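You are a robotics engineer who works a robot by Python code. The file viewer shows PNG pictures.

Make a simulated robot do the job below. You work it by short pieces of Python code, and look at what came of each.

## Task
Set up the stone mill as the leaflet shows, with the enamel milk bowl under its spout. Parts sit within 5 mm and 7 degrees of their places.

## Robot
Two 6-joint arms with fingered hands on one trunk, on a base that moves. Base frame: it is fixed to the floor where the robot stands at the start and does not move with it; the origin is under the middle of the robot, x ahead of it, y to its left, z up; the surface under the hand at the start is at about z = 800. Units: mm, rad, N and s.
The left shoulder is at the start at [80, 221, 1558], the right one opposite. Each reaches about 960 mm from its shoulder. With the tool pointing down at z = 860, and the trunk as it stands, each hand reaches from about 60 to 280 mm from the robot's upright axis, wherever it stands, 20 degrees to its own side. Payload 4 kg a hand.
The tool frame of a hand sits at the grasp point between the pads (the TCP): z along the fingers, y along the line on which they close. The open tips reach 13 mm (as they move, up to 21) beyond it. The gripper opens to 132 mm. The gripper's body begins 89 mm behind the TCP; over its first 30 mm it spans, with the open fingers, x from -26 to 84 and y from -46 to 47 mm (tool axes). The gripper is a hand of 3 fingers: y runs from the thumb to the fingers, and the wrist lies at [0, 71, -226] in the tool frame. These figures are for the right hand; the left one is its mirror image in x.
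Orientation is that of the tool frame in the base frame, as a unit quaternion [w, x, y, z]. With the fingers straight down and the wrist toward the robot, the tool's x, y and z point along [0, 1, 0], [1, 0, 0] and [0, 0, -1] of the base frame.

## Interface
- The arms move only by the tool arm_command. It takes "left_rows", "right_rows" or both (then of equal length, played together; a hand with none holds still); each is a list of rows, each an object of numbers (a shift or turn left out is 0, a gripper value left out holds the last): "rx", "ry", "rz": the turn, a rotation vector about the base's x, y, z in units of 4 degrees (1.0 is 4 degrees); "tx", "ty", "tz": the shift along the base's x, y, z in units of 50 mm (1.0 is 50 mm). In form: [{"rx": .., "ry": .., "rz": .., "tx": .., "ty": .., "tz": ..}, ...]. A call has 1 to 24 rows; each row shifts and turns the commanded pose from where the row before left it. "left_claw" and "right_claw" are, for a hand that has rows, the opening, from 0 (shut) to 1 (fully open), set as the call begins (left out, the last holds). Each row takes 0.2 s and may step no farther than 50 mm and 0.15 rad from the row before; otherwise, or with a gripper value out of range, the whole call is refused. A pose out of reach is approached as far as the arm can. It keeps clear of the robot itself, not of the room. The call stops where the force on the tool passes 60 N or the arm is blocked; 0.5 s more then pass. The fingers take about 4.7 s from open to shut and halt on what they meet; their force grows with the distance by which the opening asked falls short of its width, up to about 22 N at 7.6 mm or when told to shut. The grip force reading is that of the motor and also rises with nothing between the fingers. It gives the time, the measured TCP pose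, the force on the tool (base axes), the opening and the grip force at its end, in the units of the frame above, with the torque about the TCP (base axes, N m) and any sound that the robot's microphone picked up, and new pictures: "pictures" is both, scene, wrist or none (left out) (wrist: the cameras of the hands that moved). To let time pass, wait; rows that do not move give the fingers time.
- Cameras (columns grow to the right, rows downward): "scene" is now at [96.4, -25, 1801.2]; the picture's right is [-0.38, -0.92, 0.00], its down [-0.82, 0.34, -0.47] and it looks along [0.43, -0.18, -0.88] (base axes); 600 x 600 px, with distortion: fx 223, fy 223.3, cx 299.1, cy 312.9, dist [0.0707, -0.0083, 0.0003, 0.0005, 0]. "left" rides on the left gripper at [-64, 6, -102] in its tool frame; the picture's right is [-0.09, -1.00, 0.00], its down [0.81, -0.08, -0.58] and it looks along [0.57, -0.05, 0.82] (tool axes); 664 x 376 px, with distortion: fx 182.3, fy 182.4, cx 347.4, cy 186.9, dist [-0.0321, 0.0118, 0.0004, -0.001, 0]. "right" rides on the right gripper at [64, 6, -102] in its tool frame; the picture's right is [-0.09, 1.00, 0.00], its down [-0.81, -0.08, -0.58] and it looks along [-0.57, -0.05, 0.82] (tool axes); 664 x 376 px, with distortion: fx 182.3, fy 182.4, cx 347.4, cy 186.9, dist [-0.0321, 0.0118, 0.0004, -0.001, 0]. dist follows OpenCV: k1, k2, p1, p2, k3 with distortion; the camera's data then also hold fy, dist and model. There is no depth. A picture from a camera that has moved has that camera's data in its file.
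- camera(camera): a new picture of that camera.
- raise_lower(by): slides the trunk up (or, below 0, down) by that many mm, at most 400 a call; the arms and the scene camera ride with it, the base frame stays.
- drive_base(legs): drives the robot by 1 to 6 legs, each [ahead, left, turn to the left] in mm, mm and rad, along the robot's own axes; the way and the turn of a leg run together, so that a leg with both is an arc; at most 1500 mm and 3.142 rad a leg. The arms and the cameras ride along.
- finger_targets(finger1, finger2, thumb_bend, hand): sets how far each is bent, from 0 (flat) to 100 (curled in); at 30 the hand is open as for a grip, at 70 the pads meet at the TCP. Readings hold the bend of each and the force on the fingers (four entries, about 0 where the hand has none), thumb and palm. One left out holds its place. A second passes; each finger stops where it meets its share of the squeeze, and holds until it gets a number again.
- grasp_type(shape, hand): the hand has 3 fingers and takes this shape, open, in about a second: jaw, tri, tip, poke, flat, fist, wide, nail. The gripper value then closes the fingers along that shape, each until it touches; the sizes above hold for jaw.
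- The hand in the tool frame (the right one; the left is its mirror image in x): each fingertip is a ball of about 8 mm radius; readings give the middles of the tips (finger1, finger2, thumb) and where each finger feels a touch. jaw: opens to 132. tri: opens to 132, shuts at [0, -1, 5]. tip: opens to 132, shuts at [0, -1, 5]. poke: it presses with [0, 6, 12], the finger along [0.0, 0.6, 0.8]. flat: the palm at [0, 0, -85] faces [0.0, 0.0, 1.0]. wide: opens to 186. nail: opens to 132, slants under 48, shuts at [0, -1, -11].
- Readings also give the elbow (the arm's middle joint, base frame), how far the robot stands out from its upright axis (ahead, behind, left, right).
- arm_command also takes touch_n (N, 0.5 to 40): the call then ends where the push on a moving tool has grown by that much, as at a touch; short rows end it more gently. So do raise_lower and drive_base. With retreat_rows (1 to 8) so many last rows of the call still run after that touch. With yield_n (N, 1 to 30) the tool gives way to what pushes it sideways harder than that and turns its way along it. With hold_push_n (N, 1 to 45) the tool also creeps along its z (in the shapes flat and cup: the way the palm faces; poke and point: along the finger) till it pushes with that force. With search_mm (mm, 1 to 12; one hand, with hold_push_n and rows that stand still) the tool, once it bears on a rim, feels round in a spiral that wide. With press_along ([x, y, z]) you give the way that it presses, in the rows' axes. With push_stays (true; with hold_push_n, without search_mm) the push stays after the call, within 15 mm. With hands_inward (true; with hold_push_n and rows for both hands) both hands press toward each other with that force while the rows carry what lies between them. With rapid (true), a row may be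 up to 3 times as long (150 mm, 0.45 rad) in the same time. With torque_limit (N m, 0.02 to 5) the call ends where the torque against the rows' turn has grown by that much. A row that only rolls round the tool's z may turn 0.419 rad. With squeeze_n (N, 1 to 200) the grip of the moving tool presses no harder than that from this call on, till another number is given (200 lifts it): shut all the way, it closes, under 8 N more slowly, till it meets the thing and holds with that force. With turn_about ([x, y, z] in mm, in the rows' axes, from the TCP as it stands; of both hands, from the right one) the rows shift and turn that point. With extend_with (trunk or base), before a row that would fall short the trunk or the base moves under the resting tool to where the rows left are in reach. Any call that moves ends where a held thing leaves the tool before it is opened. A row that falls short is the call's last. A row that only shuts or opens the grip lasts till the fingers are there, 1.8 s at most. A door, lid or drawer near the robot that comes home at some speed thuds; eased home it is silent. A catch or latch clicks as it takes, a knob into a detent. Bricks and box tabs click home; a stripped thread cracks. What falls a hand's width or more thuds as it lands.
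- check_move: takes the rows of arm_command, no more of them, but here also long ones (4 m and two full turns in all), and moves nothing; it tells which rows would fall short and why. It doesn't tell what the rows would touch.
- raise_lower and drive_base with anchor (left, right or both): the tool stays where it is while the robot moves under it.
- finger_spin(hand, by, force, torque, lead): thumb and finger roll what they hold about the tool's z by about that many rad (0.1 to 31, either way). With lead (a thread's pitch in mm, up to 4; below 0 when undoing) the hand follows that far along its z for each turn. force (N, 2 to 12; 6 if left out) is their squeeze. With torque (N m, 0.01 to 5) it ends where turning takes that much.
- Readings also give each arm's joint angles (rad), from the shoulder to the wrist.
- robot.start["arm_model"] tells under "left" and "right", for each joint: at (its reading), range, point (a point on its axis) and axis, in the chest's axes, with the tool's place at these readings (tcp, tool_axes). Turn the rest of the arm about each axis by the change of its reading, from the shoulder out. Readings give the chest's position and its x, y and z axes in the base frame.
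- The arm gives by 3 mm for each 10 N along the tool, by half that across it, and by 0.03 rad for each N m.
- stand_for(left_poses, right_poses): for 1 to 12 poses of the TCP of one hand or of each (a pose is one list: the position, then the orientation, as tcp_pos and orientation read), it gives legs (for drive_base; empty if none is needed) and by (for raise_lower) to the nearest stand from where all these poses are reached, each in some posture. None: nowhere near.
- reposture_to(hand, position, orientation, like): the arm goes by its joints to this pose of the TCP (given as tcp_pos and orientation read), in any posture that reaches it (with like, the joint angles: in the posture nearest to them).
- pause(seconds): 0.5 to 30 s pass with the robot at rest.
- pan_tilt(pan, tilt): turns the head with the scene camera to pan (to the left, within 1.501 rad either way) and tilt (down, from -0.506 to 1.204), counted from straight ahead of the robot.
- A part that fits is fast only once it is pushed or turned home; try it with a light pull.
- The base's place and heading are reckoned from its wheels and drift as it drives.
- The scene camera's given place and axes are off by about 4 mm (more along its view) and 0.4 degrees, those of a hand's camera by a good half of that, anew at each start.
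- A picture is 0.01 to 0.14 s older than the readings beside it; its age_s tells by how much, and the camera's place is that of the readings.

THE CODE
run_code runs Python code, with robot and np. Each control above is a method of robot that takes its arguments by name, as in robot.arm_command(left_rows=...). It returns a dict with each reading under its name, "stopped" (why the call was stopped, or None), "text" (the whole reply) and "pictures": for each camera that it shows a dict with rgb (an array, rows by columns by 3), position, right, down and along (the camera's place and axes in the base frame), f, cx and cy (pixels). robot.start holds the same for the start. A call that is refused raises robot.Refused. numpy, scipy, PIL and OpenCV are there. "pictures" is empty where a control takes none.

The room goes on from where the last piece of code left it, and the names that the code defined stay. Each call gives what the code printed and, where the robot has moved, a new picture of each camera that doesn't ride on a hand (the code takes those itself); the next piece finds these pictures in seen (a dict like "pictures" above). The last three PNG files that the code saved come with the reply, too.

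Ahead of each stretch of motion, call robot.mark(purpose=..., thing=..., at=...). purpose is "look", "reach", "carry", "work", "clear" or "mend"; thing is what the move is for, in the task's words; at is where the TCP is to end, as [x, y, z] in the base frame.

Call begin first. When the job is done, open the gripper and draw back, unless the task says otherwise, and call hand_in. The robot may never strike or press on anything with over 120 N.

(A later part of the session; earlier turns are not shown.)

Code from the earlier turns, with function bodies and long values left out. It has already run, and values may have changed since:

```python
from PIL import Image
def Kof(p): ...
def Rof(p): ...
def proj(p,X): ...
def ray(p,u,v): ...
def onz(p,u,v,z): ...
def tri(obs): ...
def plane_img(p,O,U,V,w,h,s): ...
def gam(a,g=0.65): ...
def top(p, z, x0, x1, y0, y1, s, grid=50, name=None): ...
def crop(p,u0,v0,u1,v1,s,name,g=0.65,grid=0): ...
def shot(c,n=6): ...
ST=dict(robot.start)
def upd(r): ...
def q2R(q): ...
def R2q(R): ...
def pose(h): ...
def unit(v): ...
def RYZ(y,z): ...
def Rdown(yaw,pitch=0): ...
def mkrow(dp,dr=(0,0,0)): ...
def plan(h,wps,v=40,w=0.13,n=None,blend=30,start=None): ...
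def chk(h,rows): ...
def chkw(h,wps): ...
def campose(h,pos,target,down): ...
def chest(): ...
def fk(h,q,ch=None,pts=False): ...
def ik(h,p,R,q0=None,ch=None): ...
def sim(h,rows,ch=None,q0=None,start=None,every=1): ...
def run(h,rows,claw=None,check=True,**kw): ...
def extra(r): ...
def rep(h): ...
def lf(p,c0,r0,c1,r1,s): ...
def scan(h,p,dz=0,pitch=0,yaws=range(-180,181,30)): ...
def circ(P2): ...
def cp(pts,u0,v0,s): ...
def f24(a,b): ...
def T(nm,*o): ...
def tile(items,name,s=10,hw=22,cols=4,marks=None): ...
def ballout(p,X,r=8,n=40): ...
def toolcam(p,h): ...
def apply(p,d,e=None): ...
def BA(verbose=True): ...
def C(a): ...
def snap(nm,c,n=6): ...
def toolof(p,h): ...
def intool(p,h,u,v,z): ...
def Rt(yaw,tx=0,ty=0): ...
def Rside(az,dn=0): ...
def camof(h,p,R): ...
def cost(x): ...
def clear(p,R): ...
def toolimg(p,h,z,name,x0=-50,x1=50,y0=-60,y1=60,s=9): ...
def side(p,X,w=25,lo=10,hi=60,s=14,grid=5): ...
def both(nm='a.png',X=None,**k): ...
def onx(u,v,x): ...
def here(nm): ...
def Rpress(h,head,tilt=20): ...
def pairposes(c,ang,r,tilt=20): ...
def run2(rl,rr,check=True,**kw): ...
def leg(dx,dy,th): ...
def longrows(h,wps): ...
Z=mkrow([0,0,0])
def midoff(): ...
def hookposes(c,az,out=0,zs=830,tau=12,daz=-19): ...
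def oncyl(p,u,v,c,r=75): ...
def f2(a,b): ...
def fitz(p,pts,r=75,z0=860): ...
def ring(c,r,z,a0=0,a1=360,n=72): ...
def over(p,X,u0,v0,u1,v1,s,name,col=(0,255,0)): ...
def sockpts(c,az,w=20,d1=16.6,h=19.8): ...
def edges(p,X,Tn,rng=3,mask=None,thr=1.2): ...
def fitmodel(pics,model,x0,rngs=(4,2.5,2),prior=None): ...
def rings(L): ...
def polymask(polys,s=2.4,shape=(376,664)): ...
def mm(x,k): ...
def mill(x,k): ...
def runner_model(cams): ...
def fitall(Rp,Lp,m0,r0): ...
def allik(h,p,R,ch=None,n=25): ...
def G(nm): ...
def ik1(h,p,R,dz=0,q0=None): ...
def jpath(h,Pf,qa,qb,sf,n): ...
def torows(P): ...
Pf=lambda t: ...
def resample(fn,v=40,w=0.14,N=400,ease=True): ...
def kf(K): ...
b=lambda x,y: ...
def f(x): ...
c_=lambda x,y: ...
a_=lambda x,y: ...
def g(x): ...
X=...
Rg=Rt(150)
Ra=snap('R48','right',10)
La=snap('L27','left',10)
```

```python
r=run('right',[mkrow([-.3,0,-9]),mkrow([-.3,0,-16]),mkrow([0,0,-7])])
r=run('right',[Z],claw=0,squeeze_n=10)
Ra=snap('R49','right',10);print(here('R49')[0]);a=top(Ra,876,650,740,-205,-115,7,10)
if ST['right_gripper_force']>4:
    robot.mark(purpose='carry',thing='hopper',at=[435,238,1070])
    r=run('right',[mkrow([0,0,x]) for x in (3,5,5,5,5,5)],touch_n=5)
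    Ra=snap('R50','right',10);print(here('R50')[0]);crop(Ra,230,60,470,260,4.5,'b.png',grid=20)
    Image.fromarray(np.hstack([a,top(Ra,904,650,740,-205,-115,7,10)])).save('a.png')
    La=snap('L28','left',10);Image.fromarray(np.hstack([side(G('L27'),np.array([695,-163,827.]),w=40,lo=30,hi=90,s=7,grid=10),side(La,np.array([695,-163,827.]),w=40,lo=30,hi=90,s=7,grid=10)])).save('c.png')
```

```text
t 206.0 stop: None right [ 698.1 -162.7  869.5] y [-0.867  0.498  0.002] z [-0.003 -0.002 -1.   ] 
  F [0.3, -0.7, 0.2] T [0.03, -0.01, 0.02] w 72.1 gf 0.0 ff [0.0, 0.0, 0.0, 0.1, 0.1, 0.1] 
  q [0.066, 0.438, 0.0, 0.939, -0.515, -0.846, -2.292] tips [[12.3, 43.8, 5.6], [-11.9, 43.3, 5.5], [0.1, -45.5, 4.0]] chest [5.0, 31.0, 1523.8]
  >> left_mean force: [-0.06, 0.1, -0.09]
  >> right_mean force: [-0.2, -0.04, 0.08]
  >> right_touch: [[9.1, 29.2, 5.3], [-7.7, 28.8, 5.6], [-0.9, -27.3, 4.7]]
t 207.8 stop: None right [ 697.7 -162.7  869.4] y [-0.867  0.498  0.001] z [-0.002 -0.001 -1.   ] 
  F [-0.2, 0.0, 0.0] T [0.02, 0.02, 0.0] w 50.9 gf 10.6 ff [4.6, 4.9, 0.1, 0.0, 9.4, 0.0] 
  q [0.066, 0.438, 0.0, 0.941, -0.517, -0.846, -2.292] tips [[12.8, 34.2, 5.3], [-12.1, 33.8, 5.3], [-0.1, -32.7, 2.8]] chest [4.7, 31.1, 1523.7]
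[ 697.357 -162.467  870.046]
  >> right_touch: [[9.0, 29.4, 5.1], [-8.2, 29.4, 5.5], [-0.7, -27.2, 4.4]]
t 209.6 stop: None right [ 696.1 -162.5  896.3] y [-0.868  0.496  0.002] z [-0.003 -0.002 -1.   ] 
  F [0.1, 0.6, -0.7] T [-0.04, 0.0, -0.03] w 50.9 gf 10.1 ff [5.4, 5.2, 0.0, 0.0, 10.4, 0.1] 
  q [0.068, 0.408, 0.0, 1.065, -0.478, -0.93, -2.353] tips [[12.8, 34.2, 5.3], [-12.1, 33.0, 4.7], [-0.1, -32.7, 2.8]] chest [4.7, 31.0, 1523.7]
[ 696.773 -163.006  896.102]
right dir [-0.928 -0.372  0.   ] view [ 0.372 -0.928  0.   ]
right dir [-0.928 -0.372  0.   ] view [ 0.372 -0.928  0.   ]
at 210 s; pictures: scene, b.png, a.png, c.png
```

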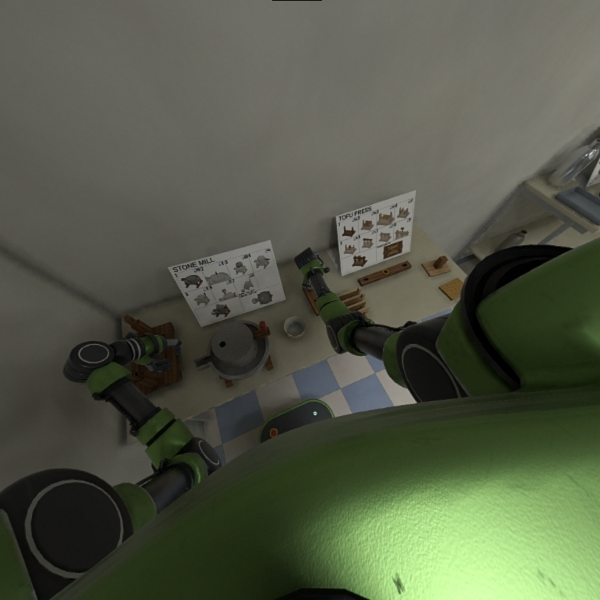

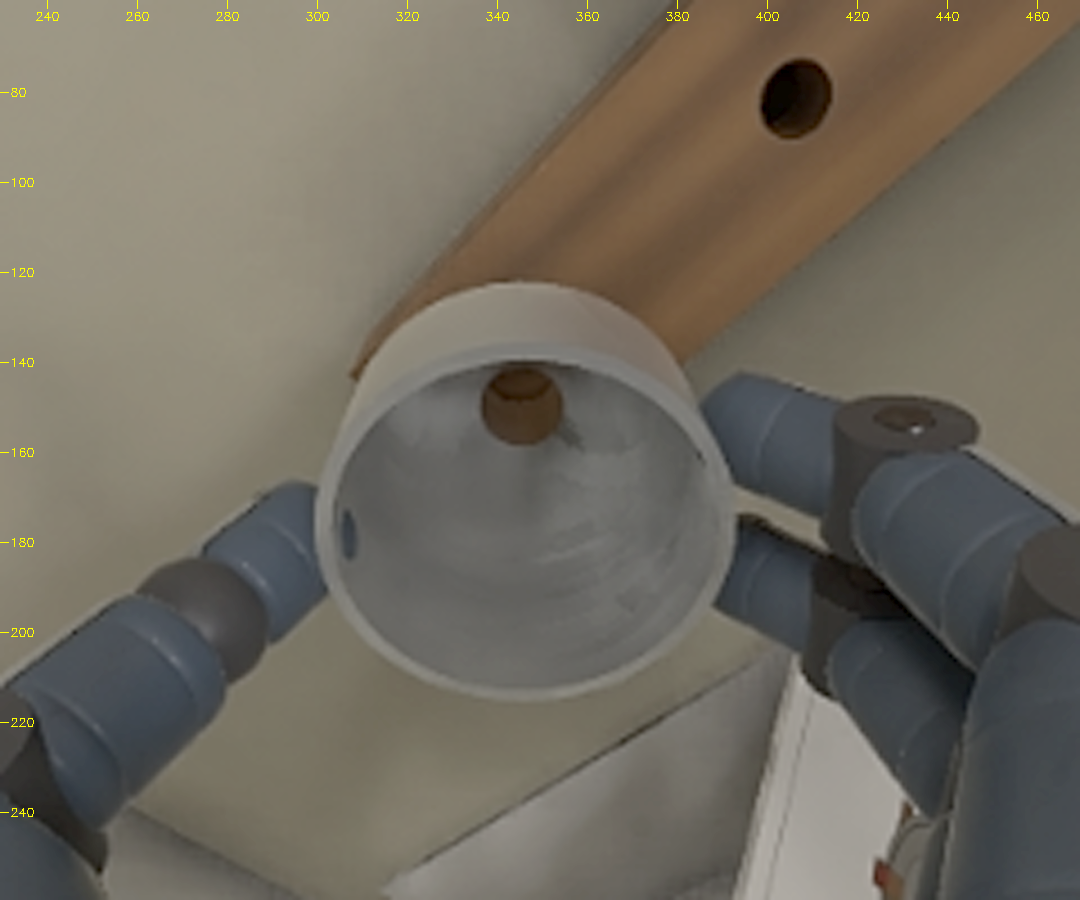

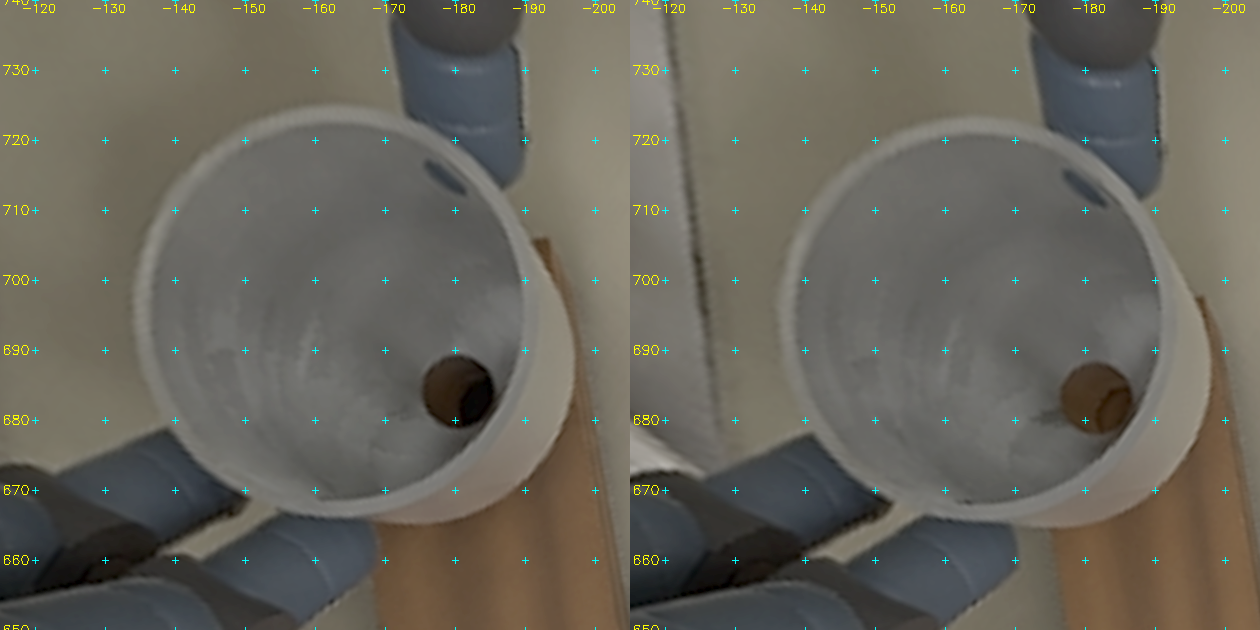

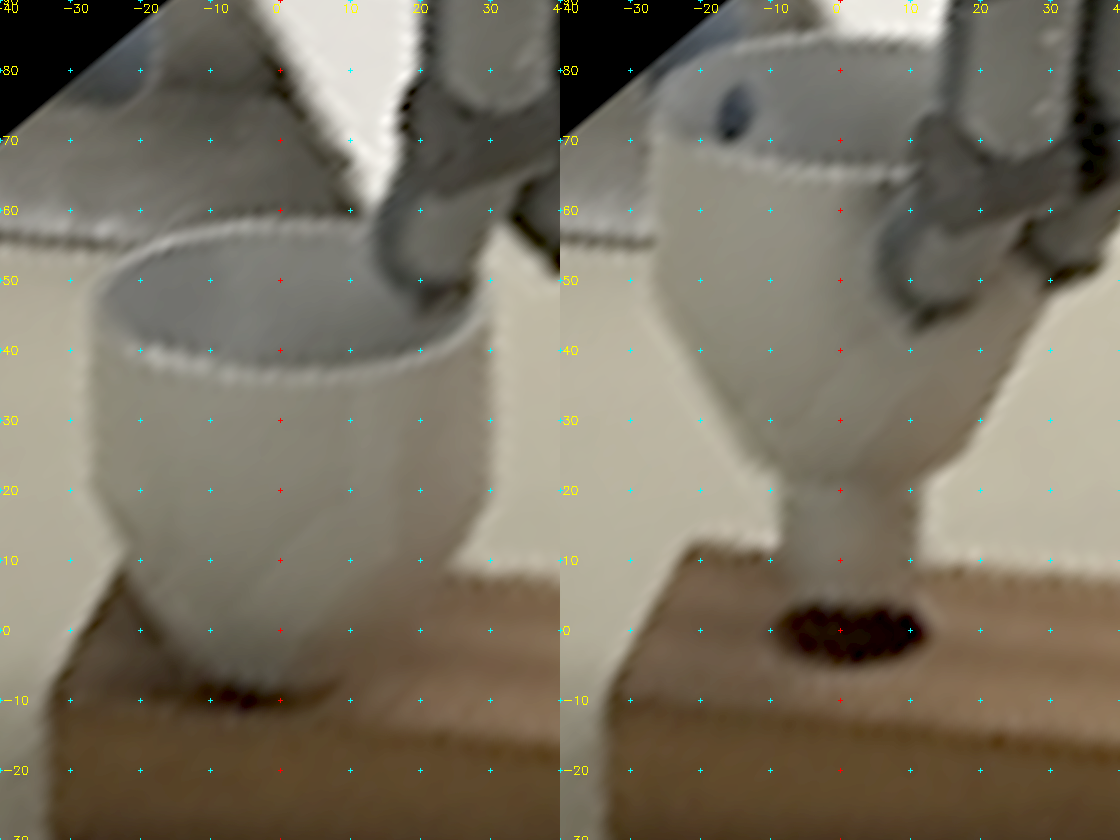

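```python
p,R=here('R50')
r=run('right',plan('right',[(p+[-8,12,50],None),([555,105,1082],Rt(170)),([435.5,238.5,1066],Rt(178))],v=38,start=(p,R)))
Ra=snap('R51','right',10);La=snap('L29','left',10);print(here('R51')[0])
crop(Ra,0,0,664,376,1.8,'b.png');crop(La,0,0,664,376,1.8,'c.png')
top(Ra,994.7,350,530,110,300,5.5,10,'a.png');
```

```text
>> right_touch: [[8.8, 29.5, 4.8], [-8.2, 28.2, 4.8], [-0.7, -26.9, 3.9]]
t 213.3 stop: None right [ 435.4  237.2 1067.2] y [-0.999  0.034  0.001] z [-0.001  0.001 -1.   ] 
  F [-0.4, -0.2, 0.0] T [0.01, 0.02, -0.03] w 50.9 gf 10.0 ff [5.3, 5.0, 0.1, 0.0, 10.4, 0.0] 
  q [-0.874, 0.328, 0.0, 1.689, -0.599, -1.618, -2.229] tips [[12.8, 34.2, 5.3], [-12.1, 33.0, 4.7], [-0.1, -32.7, 2.8]] chest [4.4, 32.3, 1522.9]
[ 434.859  238.684 1067.404]
at 213 s; pictures: scene, b.png, c.png, a.png
```

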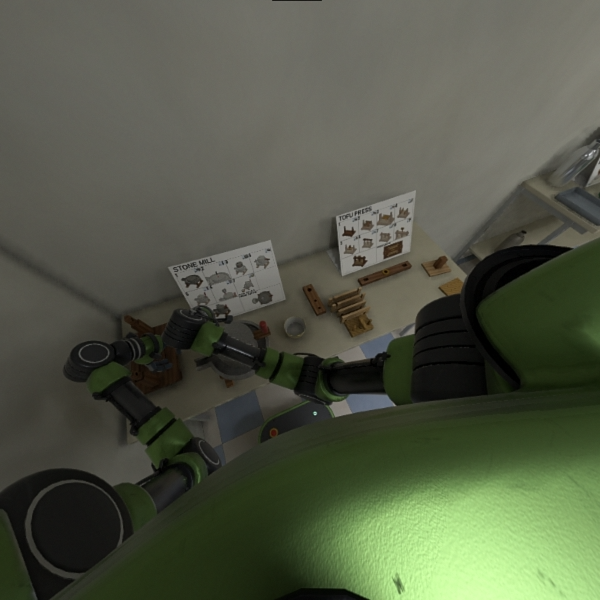

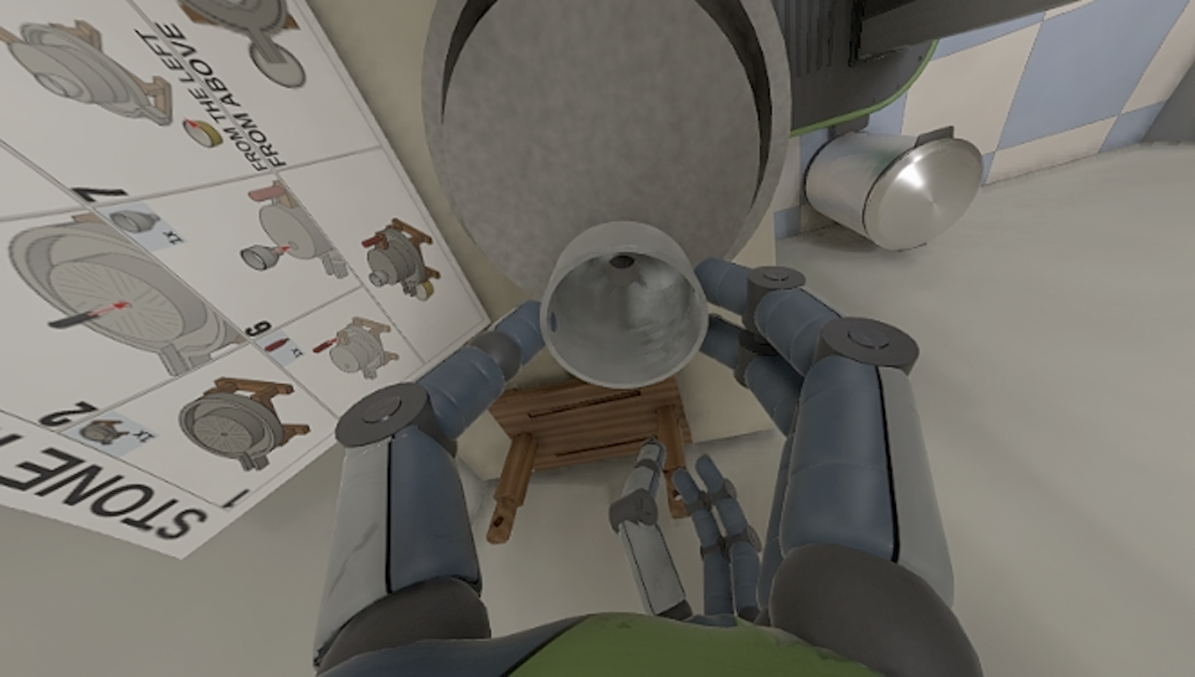

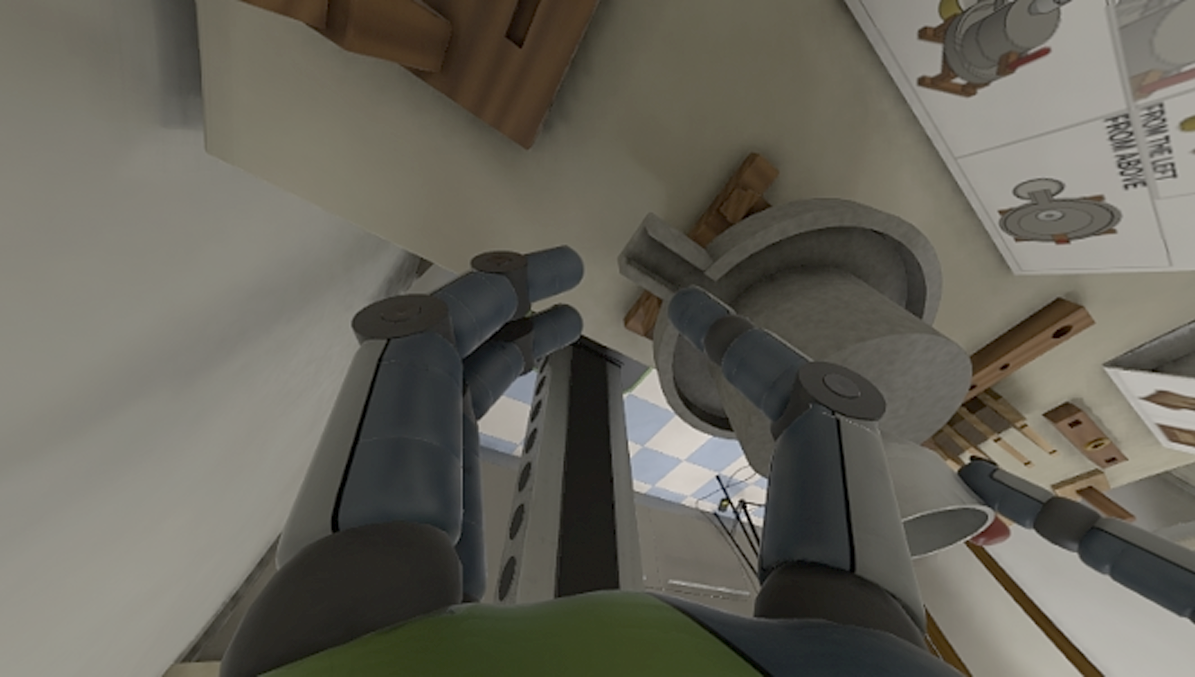

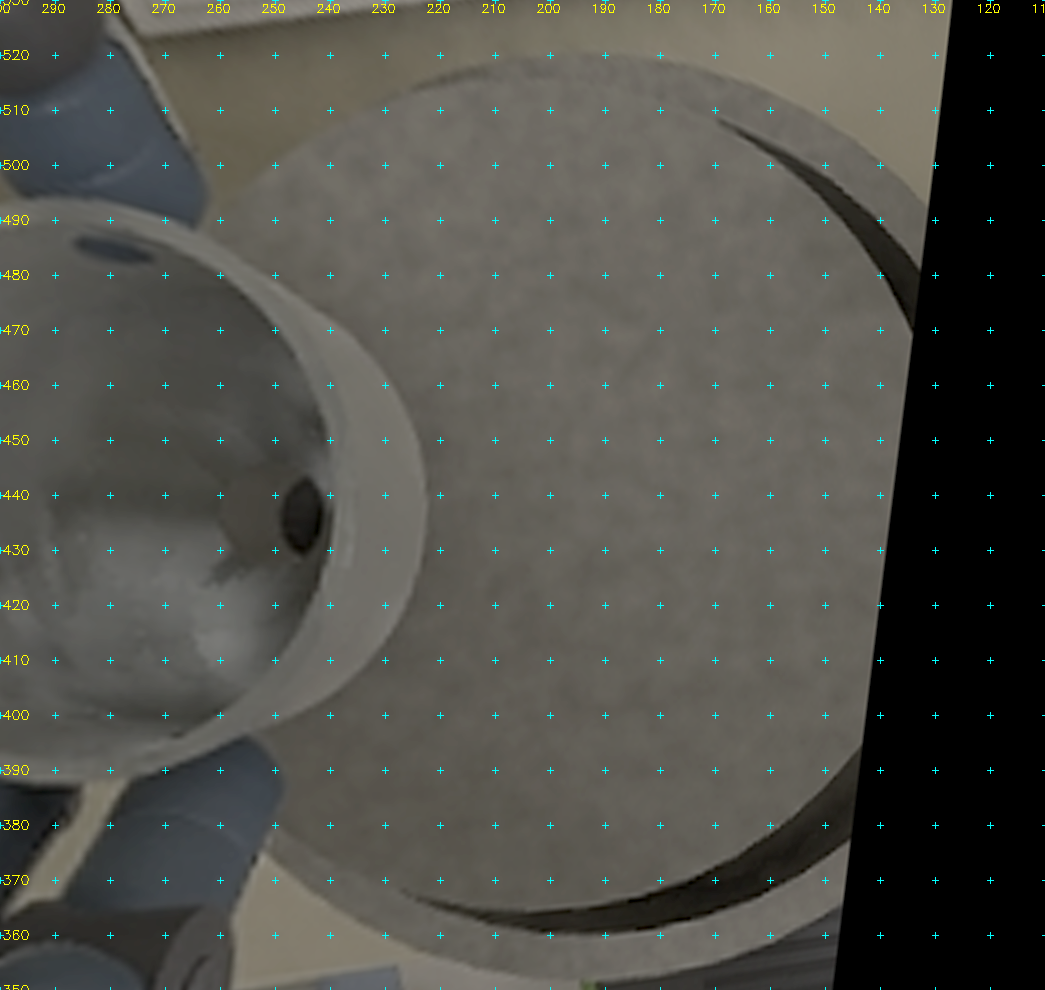

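```python
zc=here('R51')[0][2]
a=top(Ra,zc+6.3,400,470,203,273,8,5);b_=top(Ra,zc-43,400,470,203,273,8,5)
z9=here('R49')[0][2];c=top(G('R49'),z9+6.3,661,731,-198,-128,8,5);d=top(G('R49'),z9-43,661,731,-198,-128,8,5)
Image.fromarray(np.vstack([np.hstack([a,b_]),np.hstack([c,d])])).save('a.png')
over(Ra,np.vstack([ring([439.7,201.3],75,994.7),ring([434.4,237.3],11.4,994.7,n=24)]),225,0,450,190,5,'b.png');
```

```text
at 213 s; pictures: a.png, b.png
```

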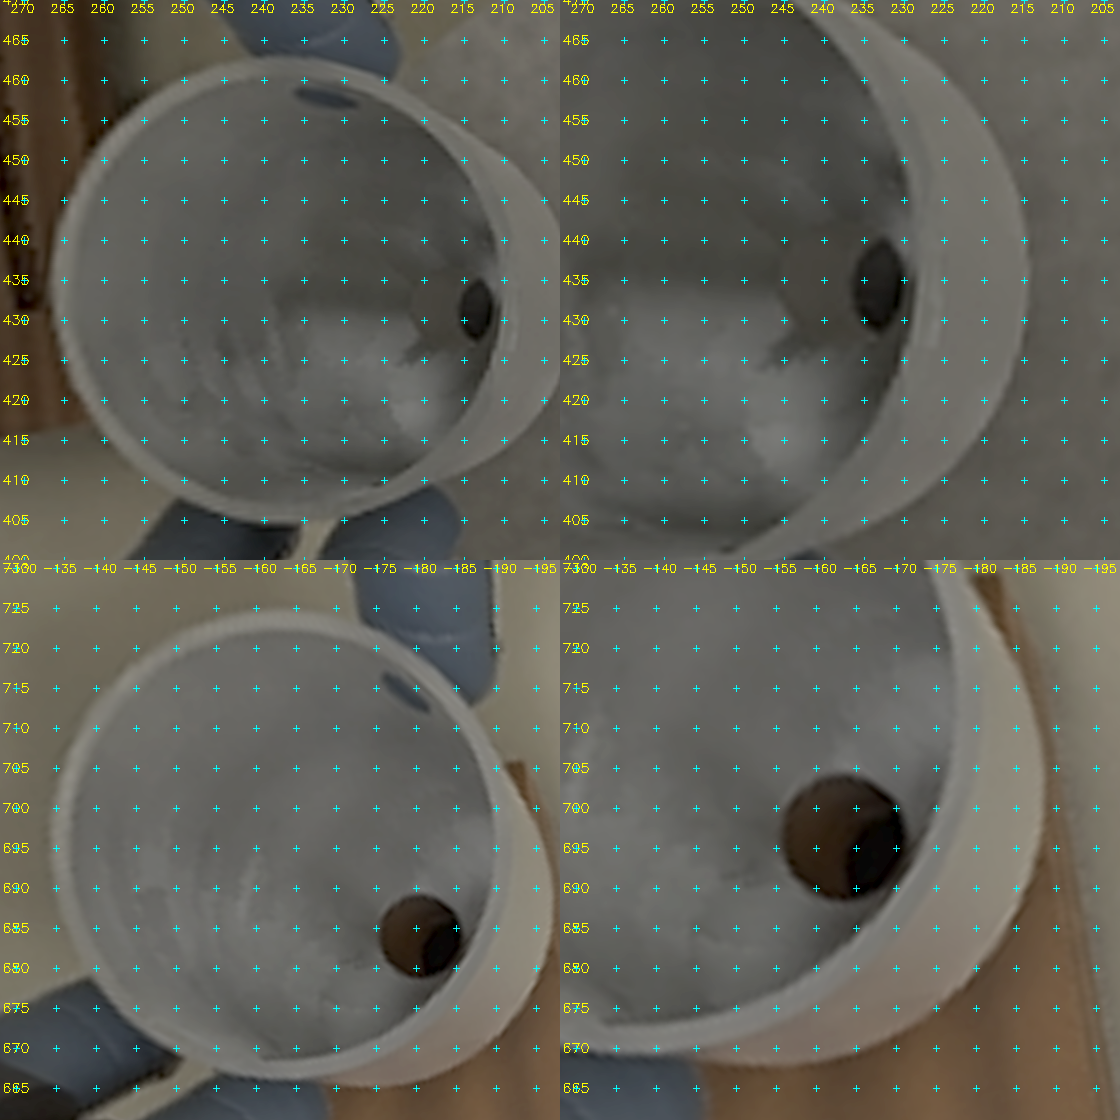

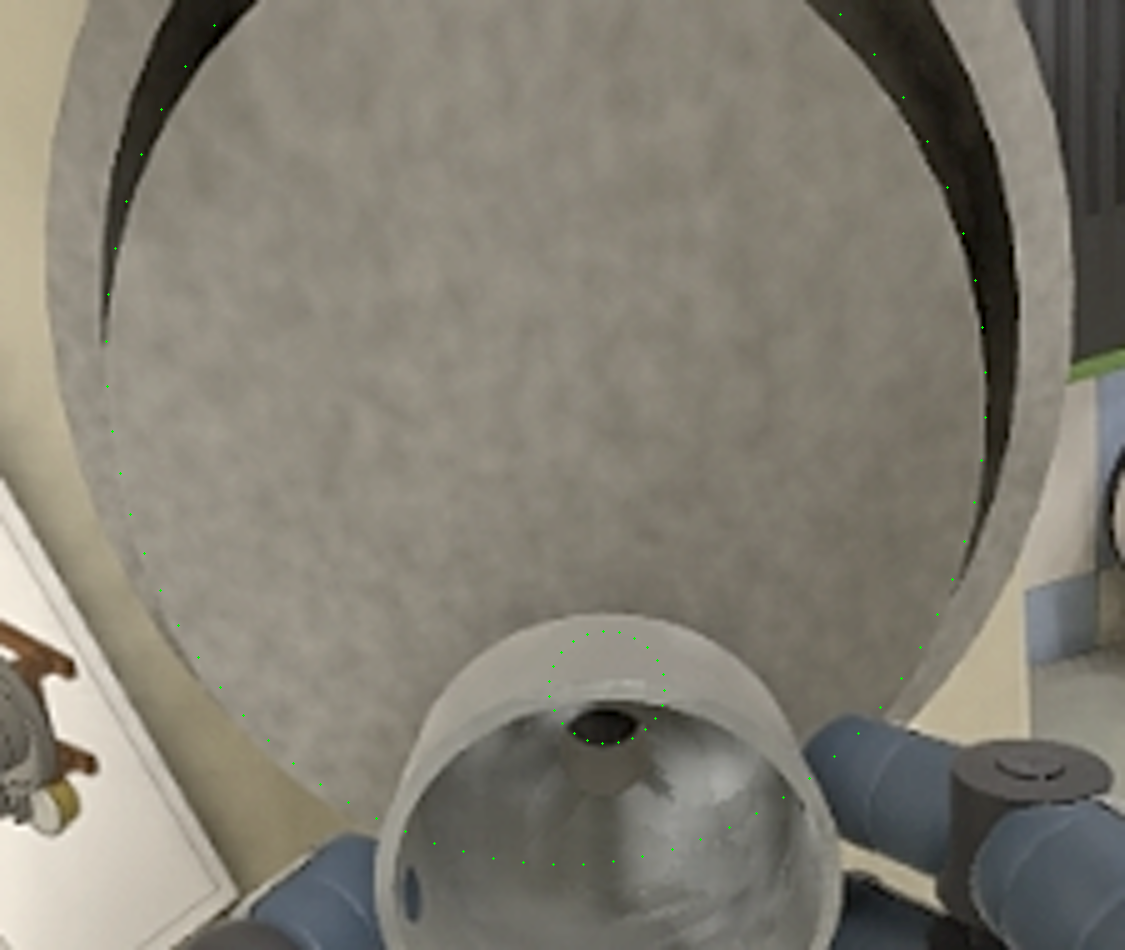

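```python
robot.mark(purpose='carry',thing='hopper',at=[436,238,1037])
r=run('right',[mkrow([.6,-.2,-3]),mkrow([.4,-.1,-4])]+[mkrow([0,0,-2])]*3+[mkrow([0,0,-3.5])]*4+[mkrow([0,0,-1.5])]*5,touch_n=3.5)
Ra=snap('R52','right',10);La=snap('L30','left',10);print(here('R52')[0])
crop(Ra,0,0,664,376,1.8,'b.png');crop(La,420,150,620,330,5,'c.png')
```

```text
>> right_touch: [[9.2, 27.7, 4.1], [-8.2, 27.5, 5.6], [-0.9, -28.7, 4.9]]
  >> stopped in row 6 (right hand): the force on the tool changed by as much as was asked; the commanded pose now lies on the row's line, as far along as the tool got
t 215.1 stop: stopped in row 6 (right hand): the force on the tool changed by as much as was asked; the commanded pose now lies on the row's line, as far along as the tool got right [ 435.6  237.9 1057.9] y [-0.999  0.034  0.003] z [-0.003  0.    -1.   ] 
  F [-0.2, 1.1, 1.2] T [0.01, 0.04, -0.01] w 50.5 gf 9.9 ff [5.5, 4.8, 0.0, 0.0, 9.6, 0.0] 
  q [-0.873, 0.321, 0.0, 1.67, -0.595, -1.597, -2.217] tips [[12.1, 33.5, 4.8], [-12.1, 33.0, 4.7], [-0.2, -34.1, 3.8]] chest [4.2, 32.4, 1522.9]
[ 435.942  238.296 1057.215]
at 215 s; pictures: scene, b.png, c.png
```

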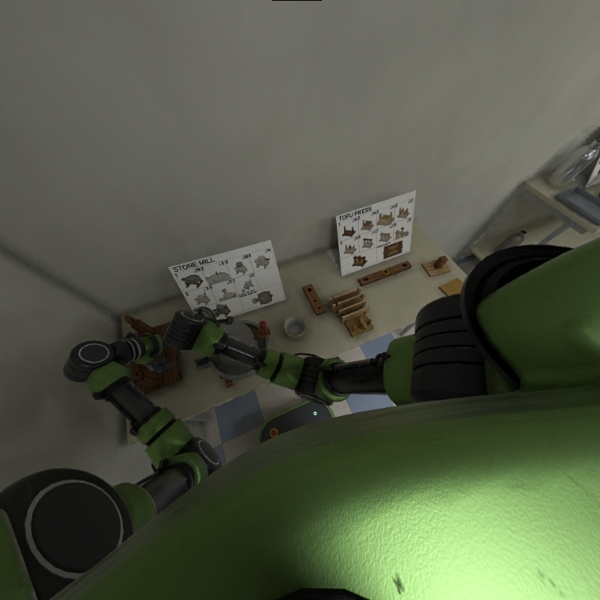

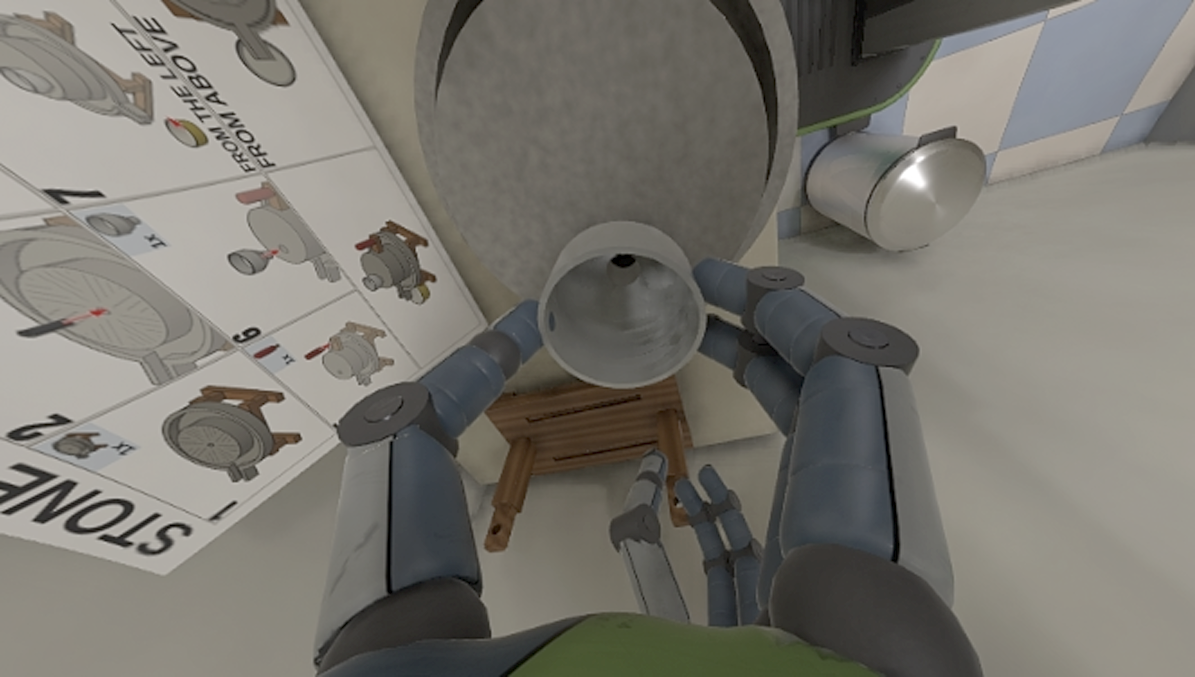

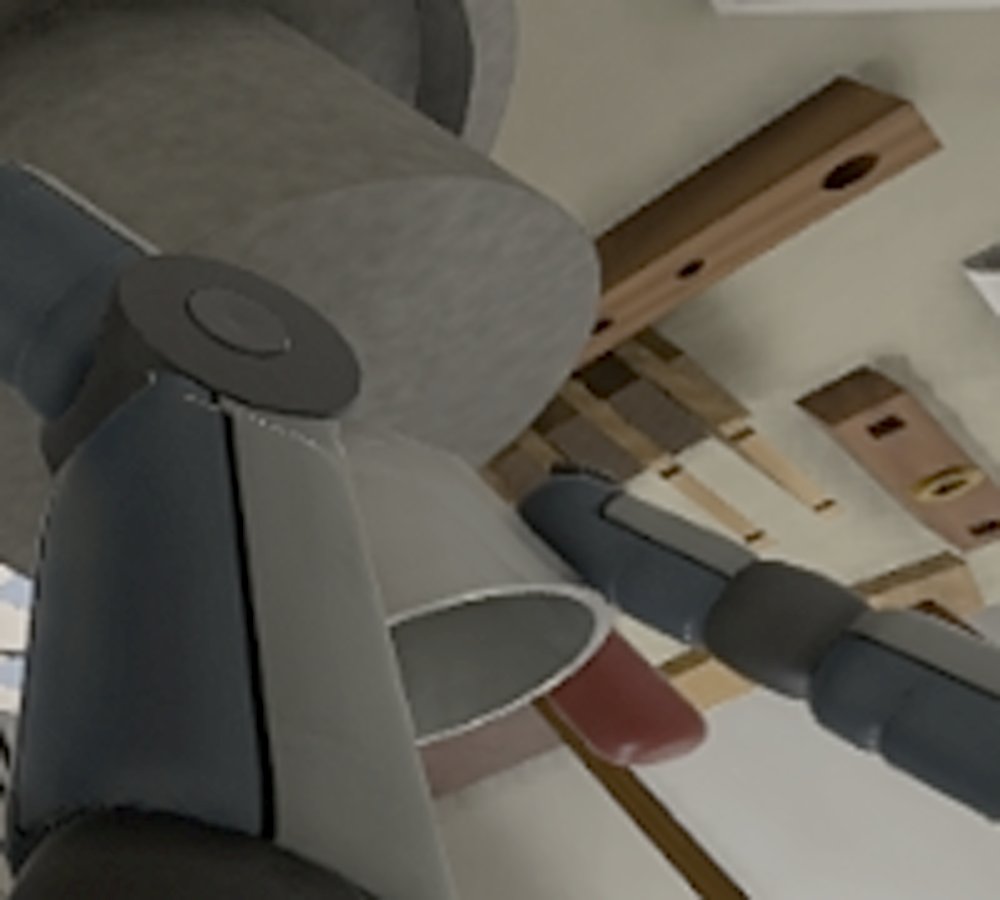

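```python
zc=here('R52')[0][2]
def enh(im): 
    a=im.astype(float);lo,hi=np.percentile(a,[.3,97]);return np.clip((a-lo)/(hi-lo)*255,0,255).astype(np.uint8)
a=top(Ra,zc+6.3,400,470,203,273,8,5);b_=top(Ra,zc-62,415,450,220,255,16,5)
z9=here('R51')[0][2];c=top(G('R51'),z9-62,415,450,220,255,16,5);d=top(G('R51'),994.7,415,450,220,255,16,5)
Image.fromarray(np.vstack([np.hstack([a,enh(b_)]),np.hstack([enh(c),enh(d)])])).save('a.png')
Image.fromarray(enh(top(Ra,994.7,350,530,110,300,5.5,10))).save('b.png')
Image.fromarray(enh(top(G('R45'),994.7,350,530,110,300,5.5,10))).save('c.png')
```

```text
at 215 s; pictures: a.png, b.png, c.png
```

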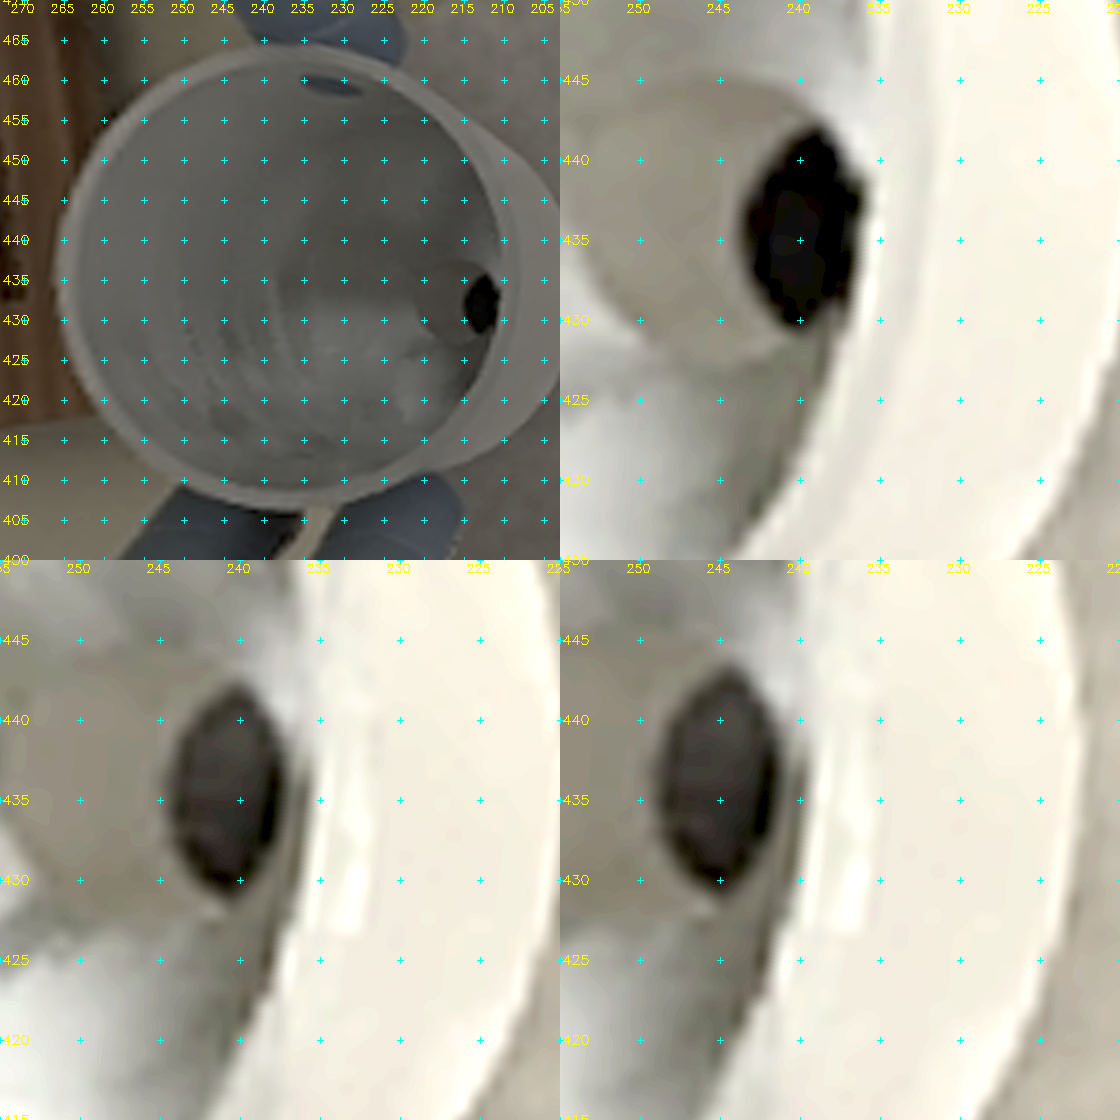

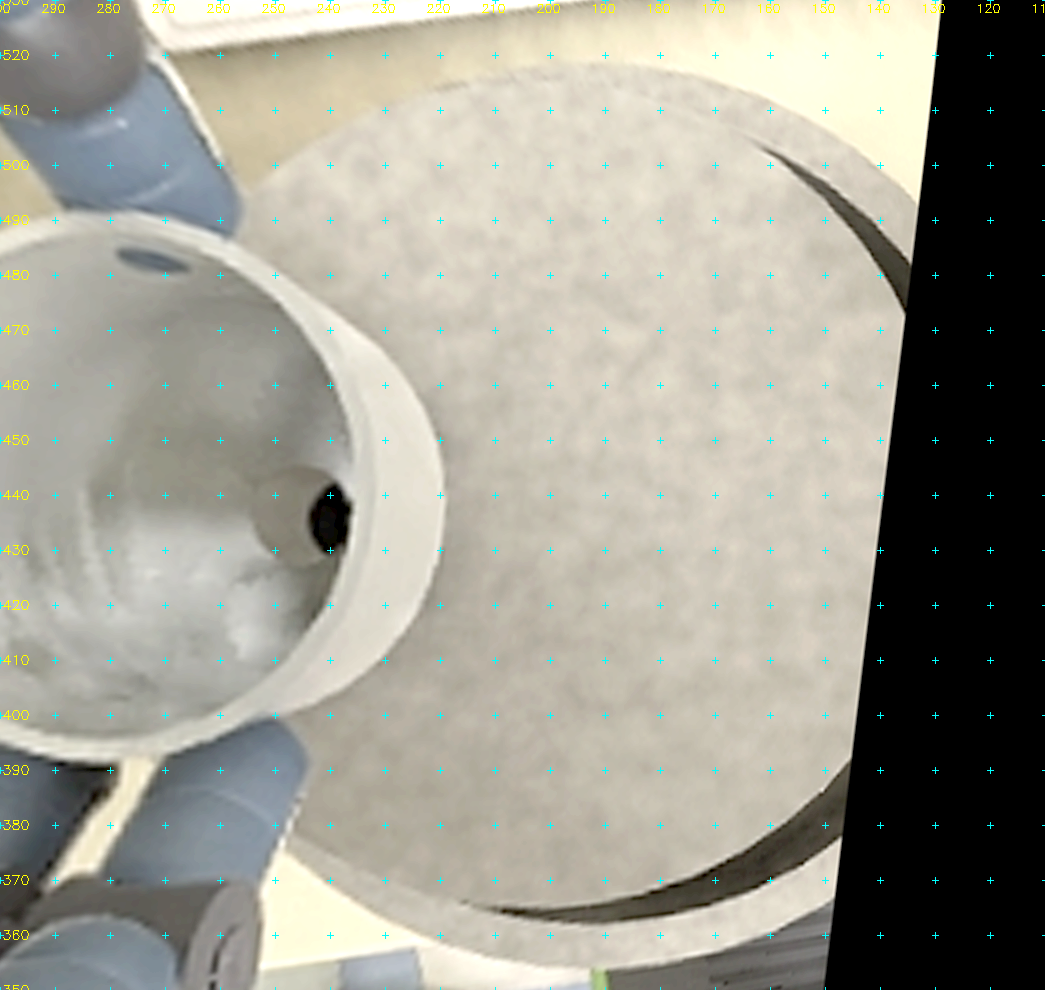

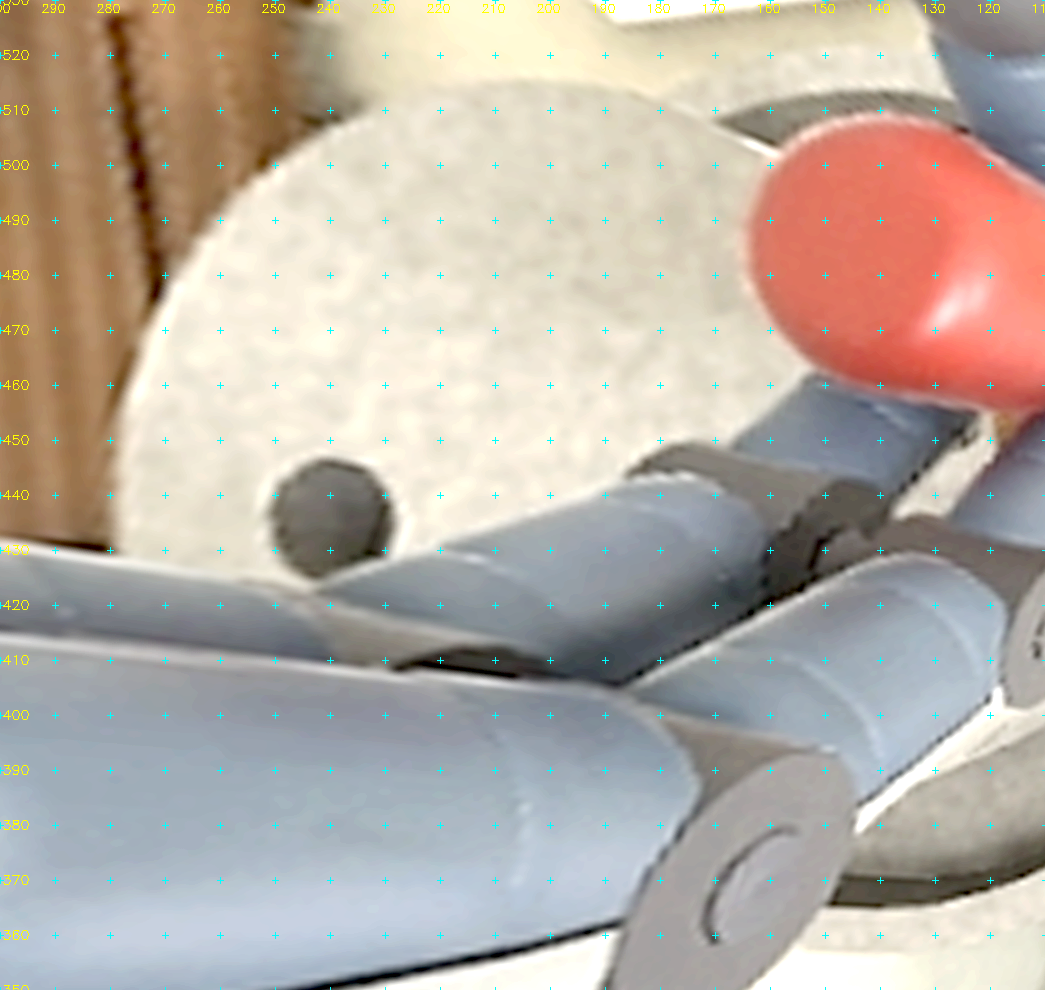

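```python
r=run('right',[mkrow([0,1.0,1.0]),mkrow([0,1.2,0]),mkrow([0,0,-1.5]),mkrow([0,0,-2])]+[mkrow([0,0,-3.5])]*4+[mkrow([0,0,-1.5])]*5,touch_n=3.5)
Ra=snap('R53','right',10);La=snap('L31','left',10);print(here('R53')[0]);zc=here('R53')[0][2]
a=top(Ra,zc+6.3,400,470,203,273,8,5);b_=top(Ra,zc-62,415,450,220,255,16,5)
Image.fromarray(np.hstack([a,enh(b_)])).save('a.png')
```

```text
>> right_touch: [[8.8, 28.4, 4.3], [-7.4, 28.0, 5.4], [-0.9, -27.8, 3.6]]
  >> stopped in row 13 (right hand): the force on the tool changed by as much as was asked; the commanded pose now lies on the row's line, as far along as the tool got
t 218.3 stop: stopped in row 13 (right hand): the force on the tool changed by as much as was asked; the commanded pose now lies on the row's line, as far along as the tool got right [ 436.6  241.9 1038. ] y [-0.999  0.034  0.003] z [-0.003  0.    -1.   ] 
  F [-0.3, -0.2, 0.9] T [-0.03, 0.0, 0.0] w 50.5 gf 9.9 ff [5.3, 4.8, 0.0, 0.0, 9.6, 0.0] 
  q [-0.876, 0.316, 0.0, 1.62, -0.597, -1.552, -2.182] tips [[12.1, 33.5, 4.8], [-12.1, 33.0, 4.7], [-0.2, -34.1, 3.8]] chest [4.0, 32.5, 1522.9]
[ 436.266  241.422 1038.114]
at 218 s; pictures: scene, a.png
```

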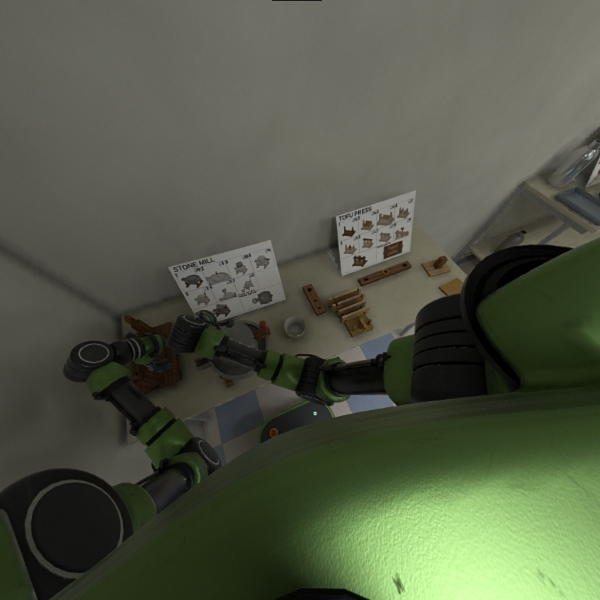

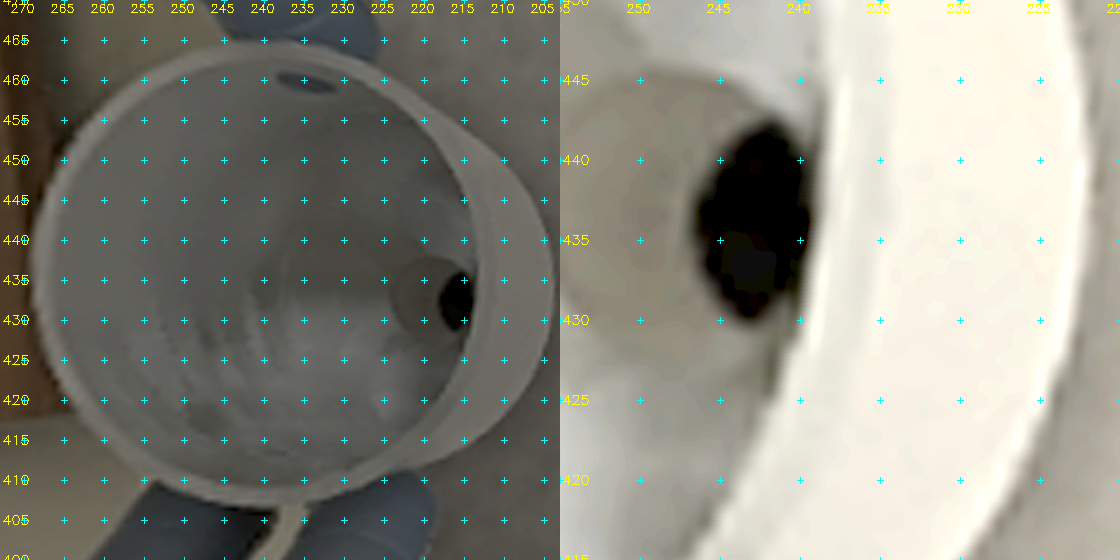

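```python
top(G('L23'),830,280,600,270,620,3,20,'a.png');
Image.fromarray(np.vstack([np.hstack([top(G(n),z,440,570,-115,15,2.8,10) for n in ['R36','R41','R48','R34']]) for z in (845,850,855)])).save('b.png')
S=snap('S21','scene');crop(S,110,260,330,450,5,'c.png',grid=20)
```

```text
at 218 s; pictures: a.png, b.png, c.png
```

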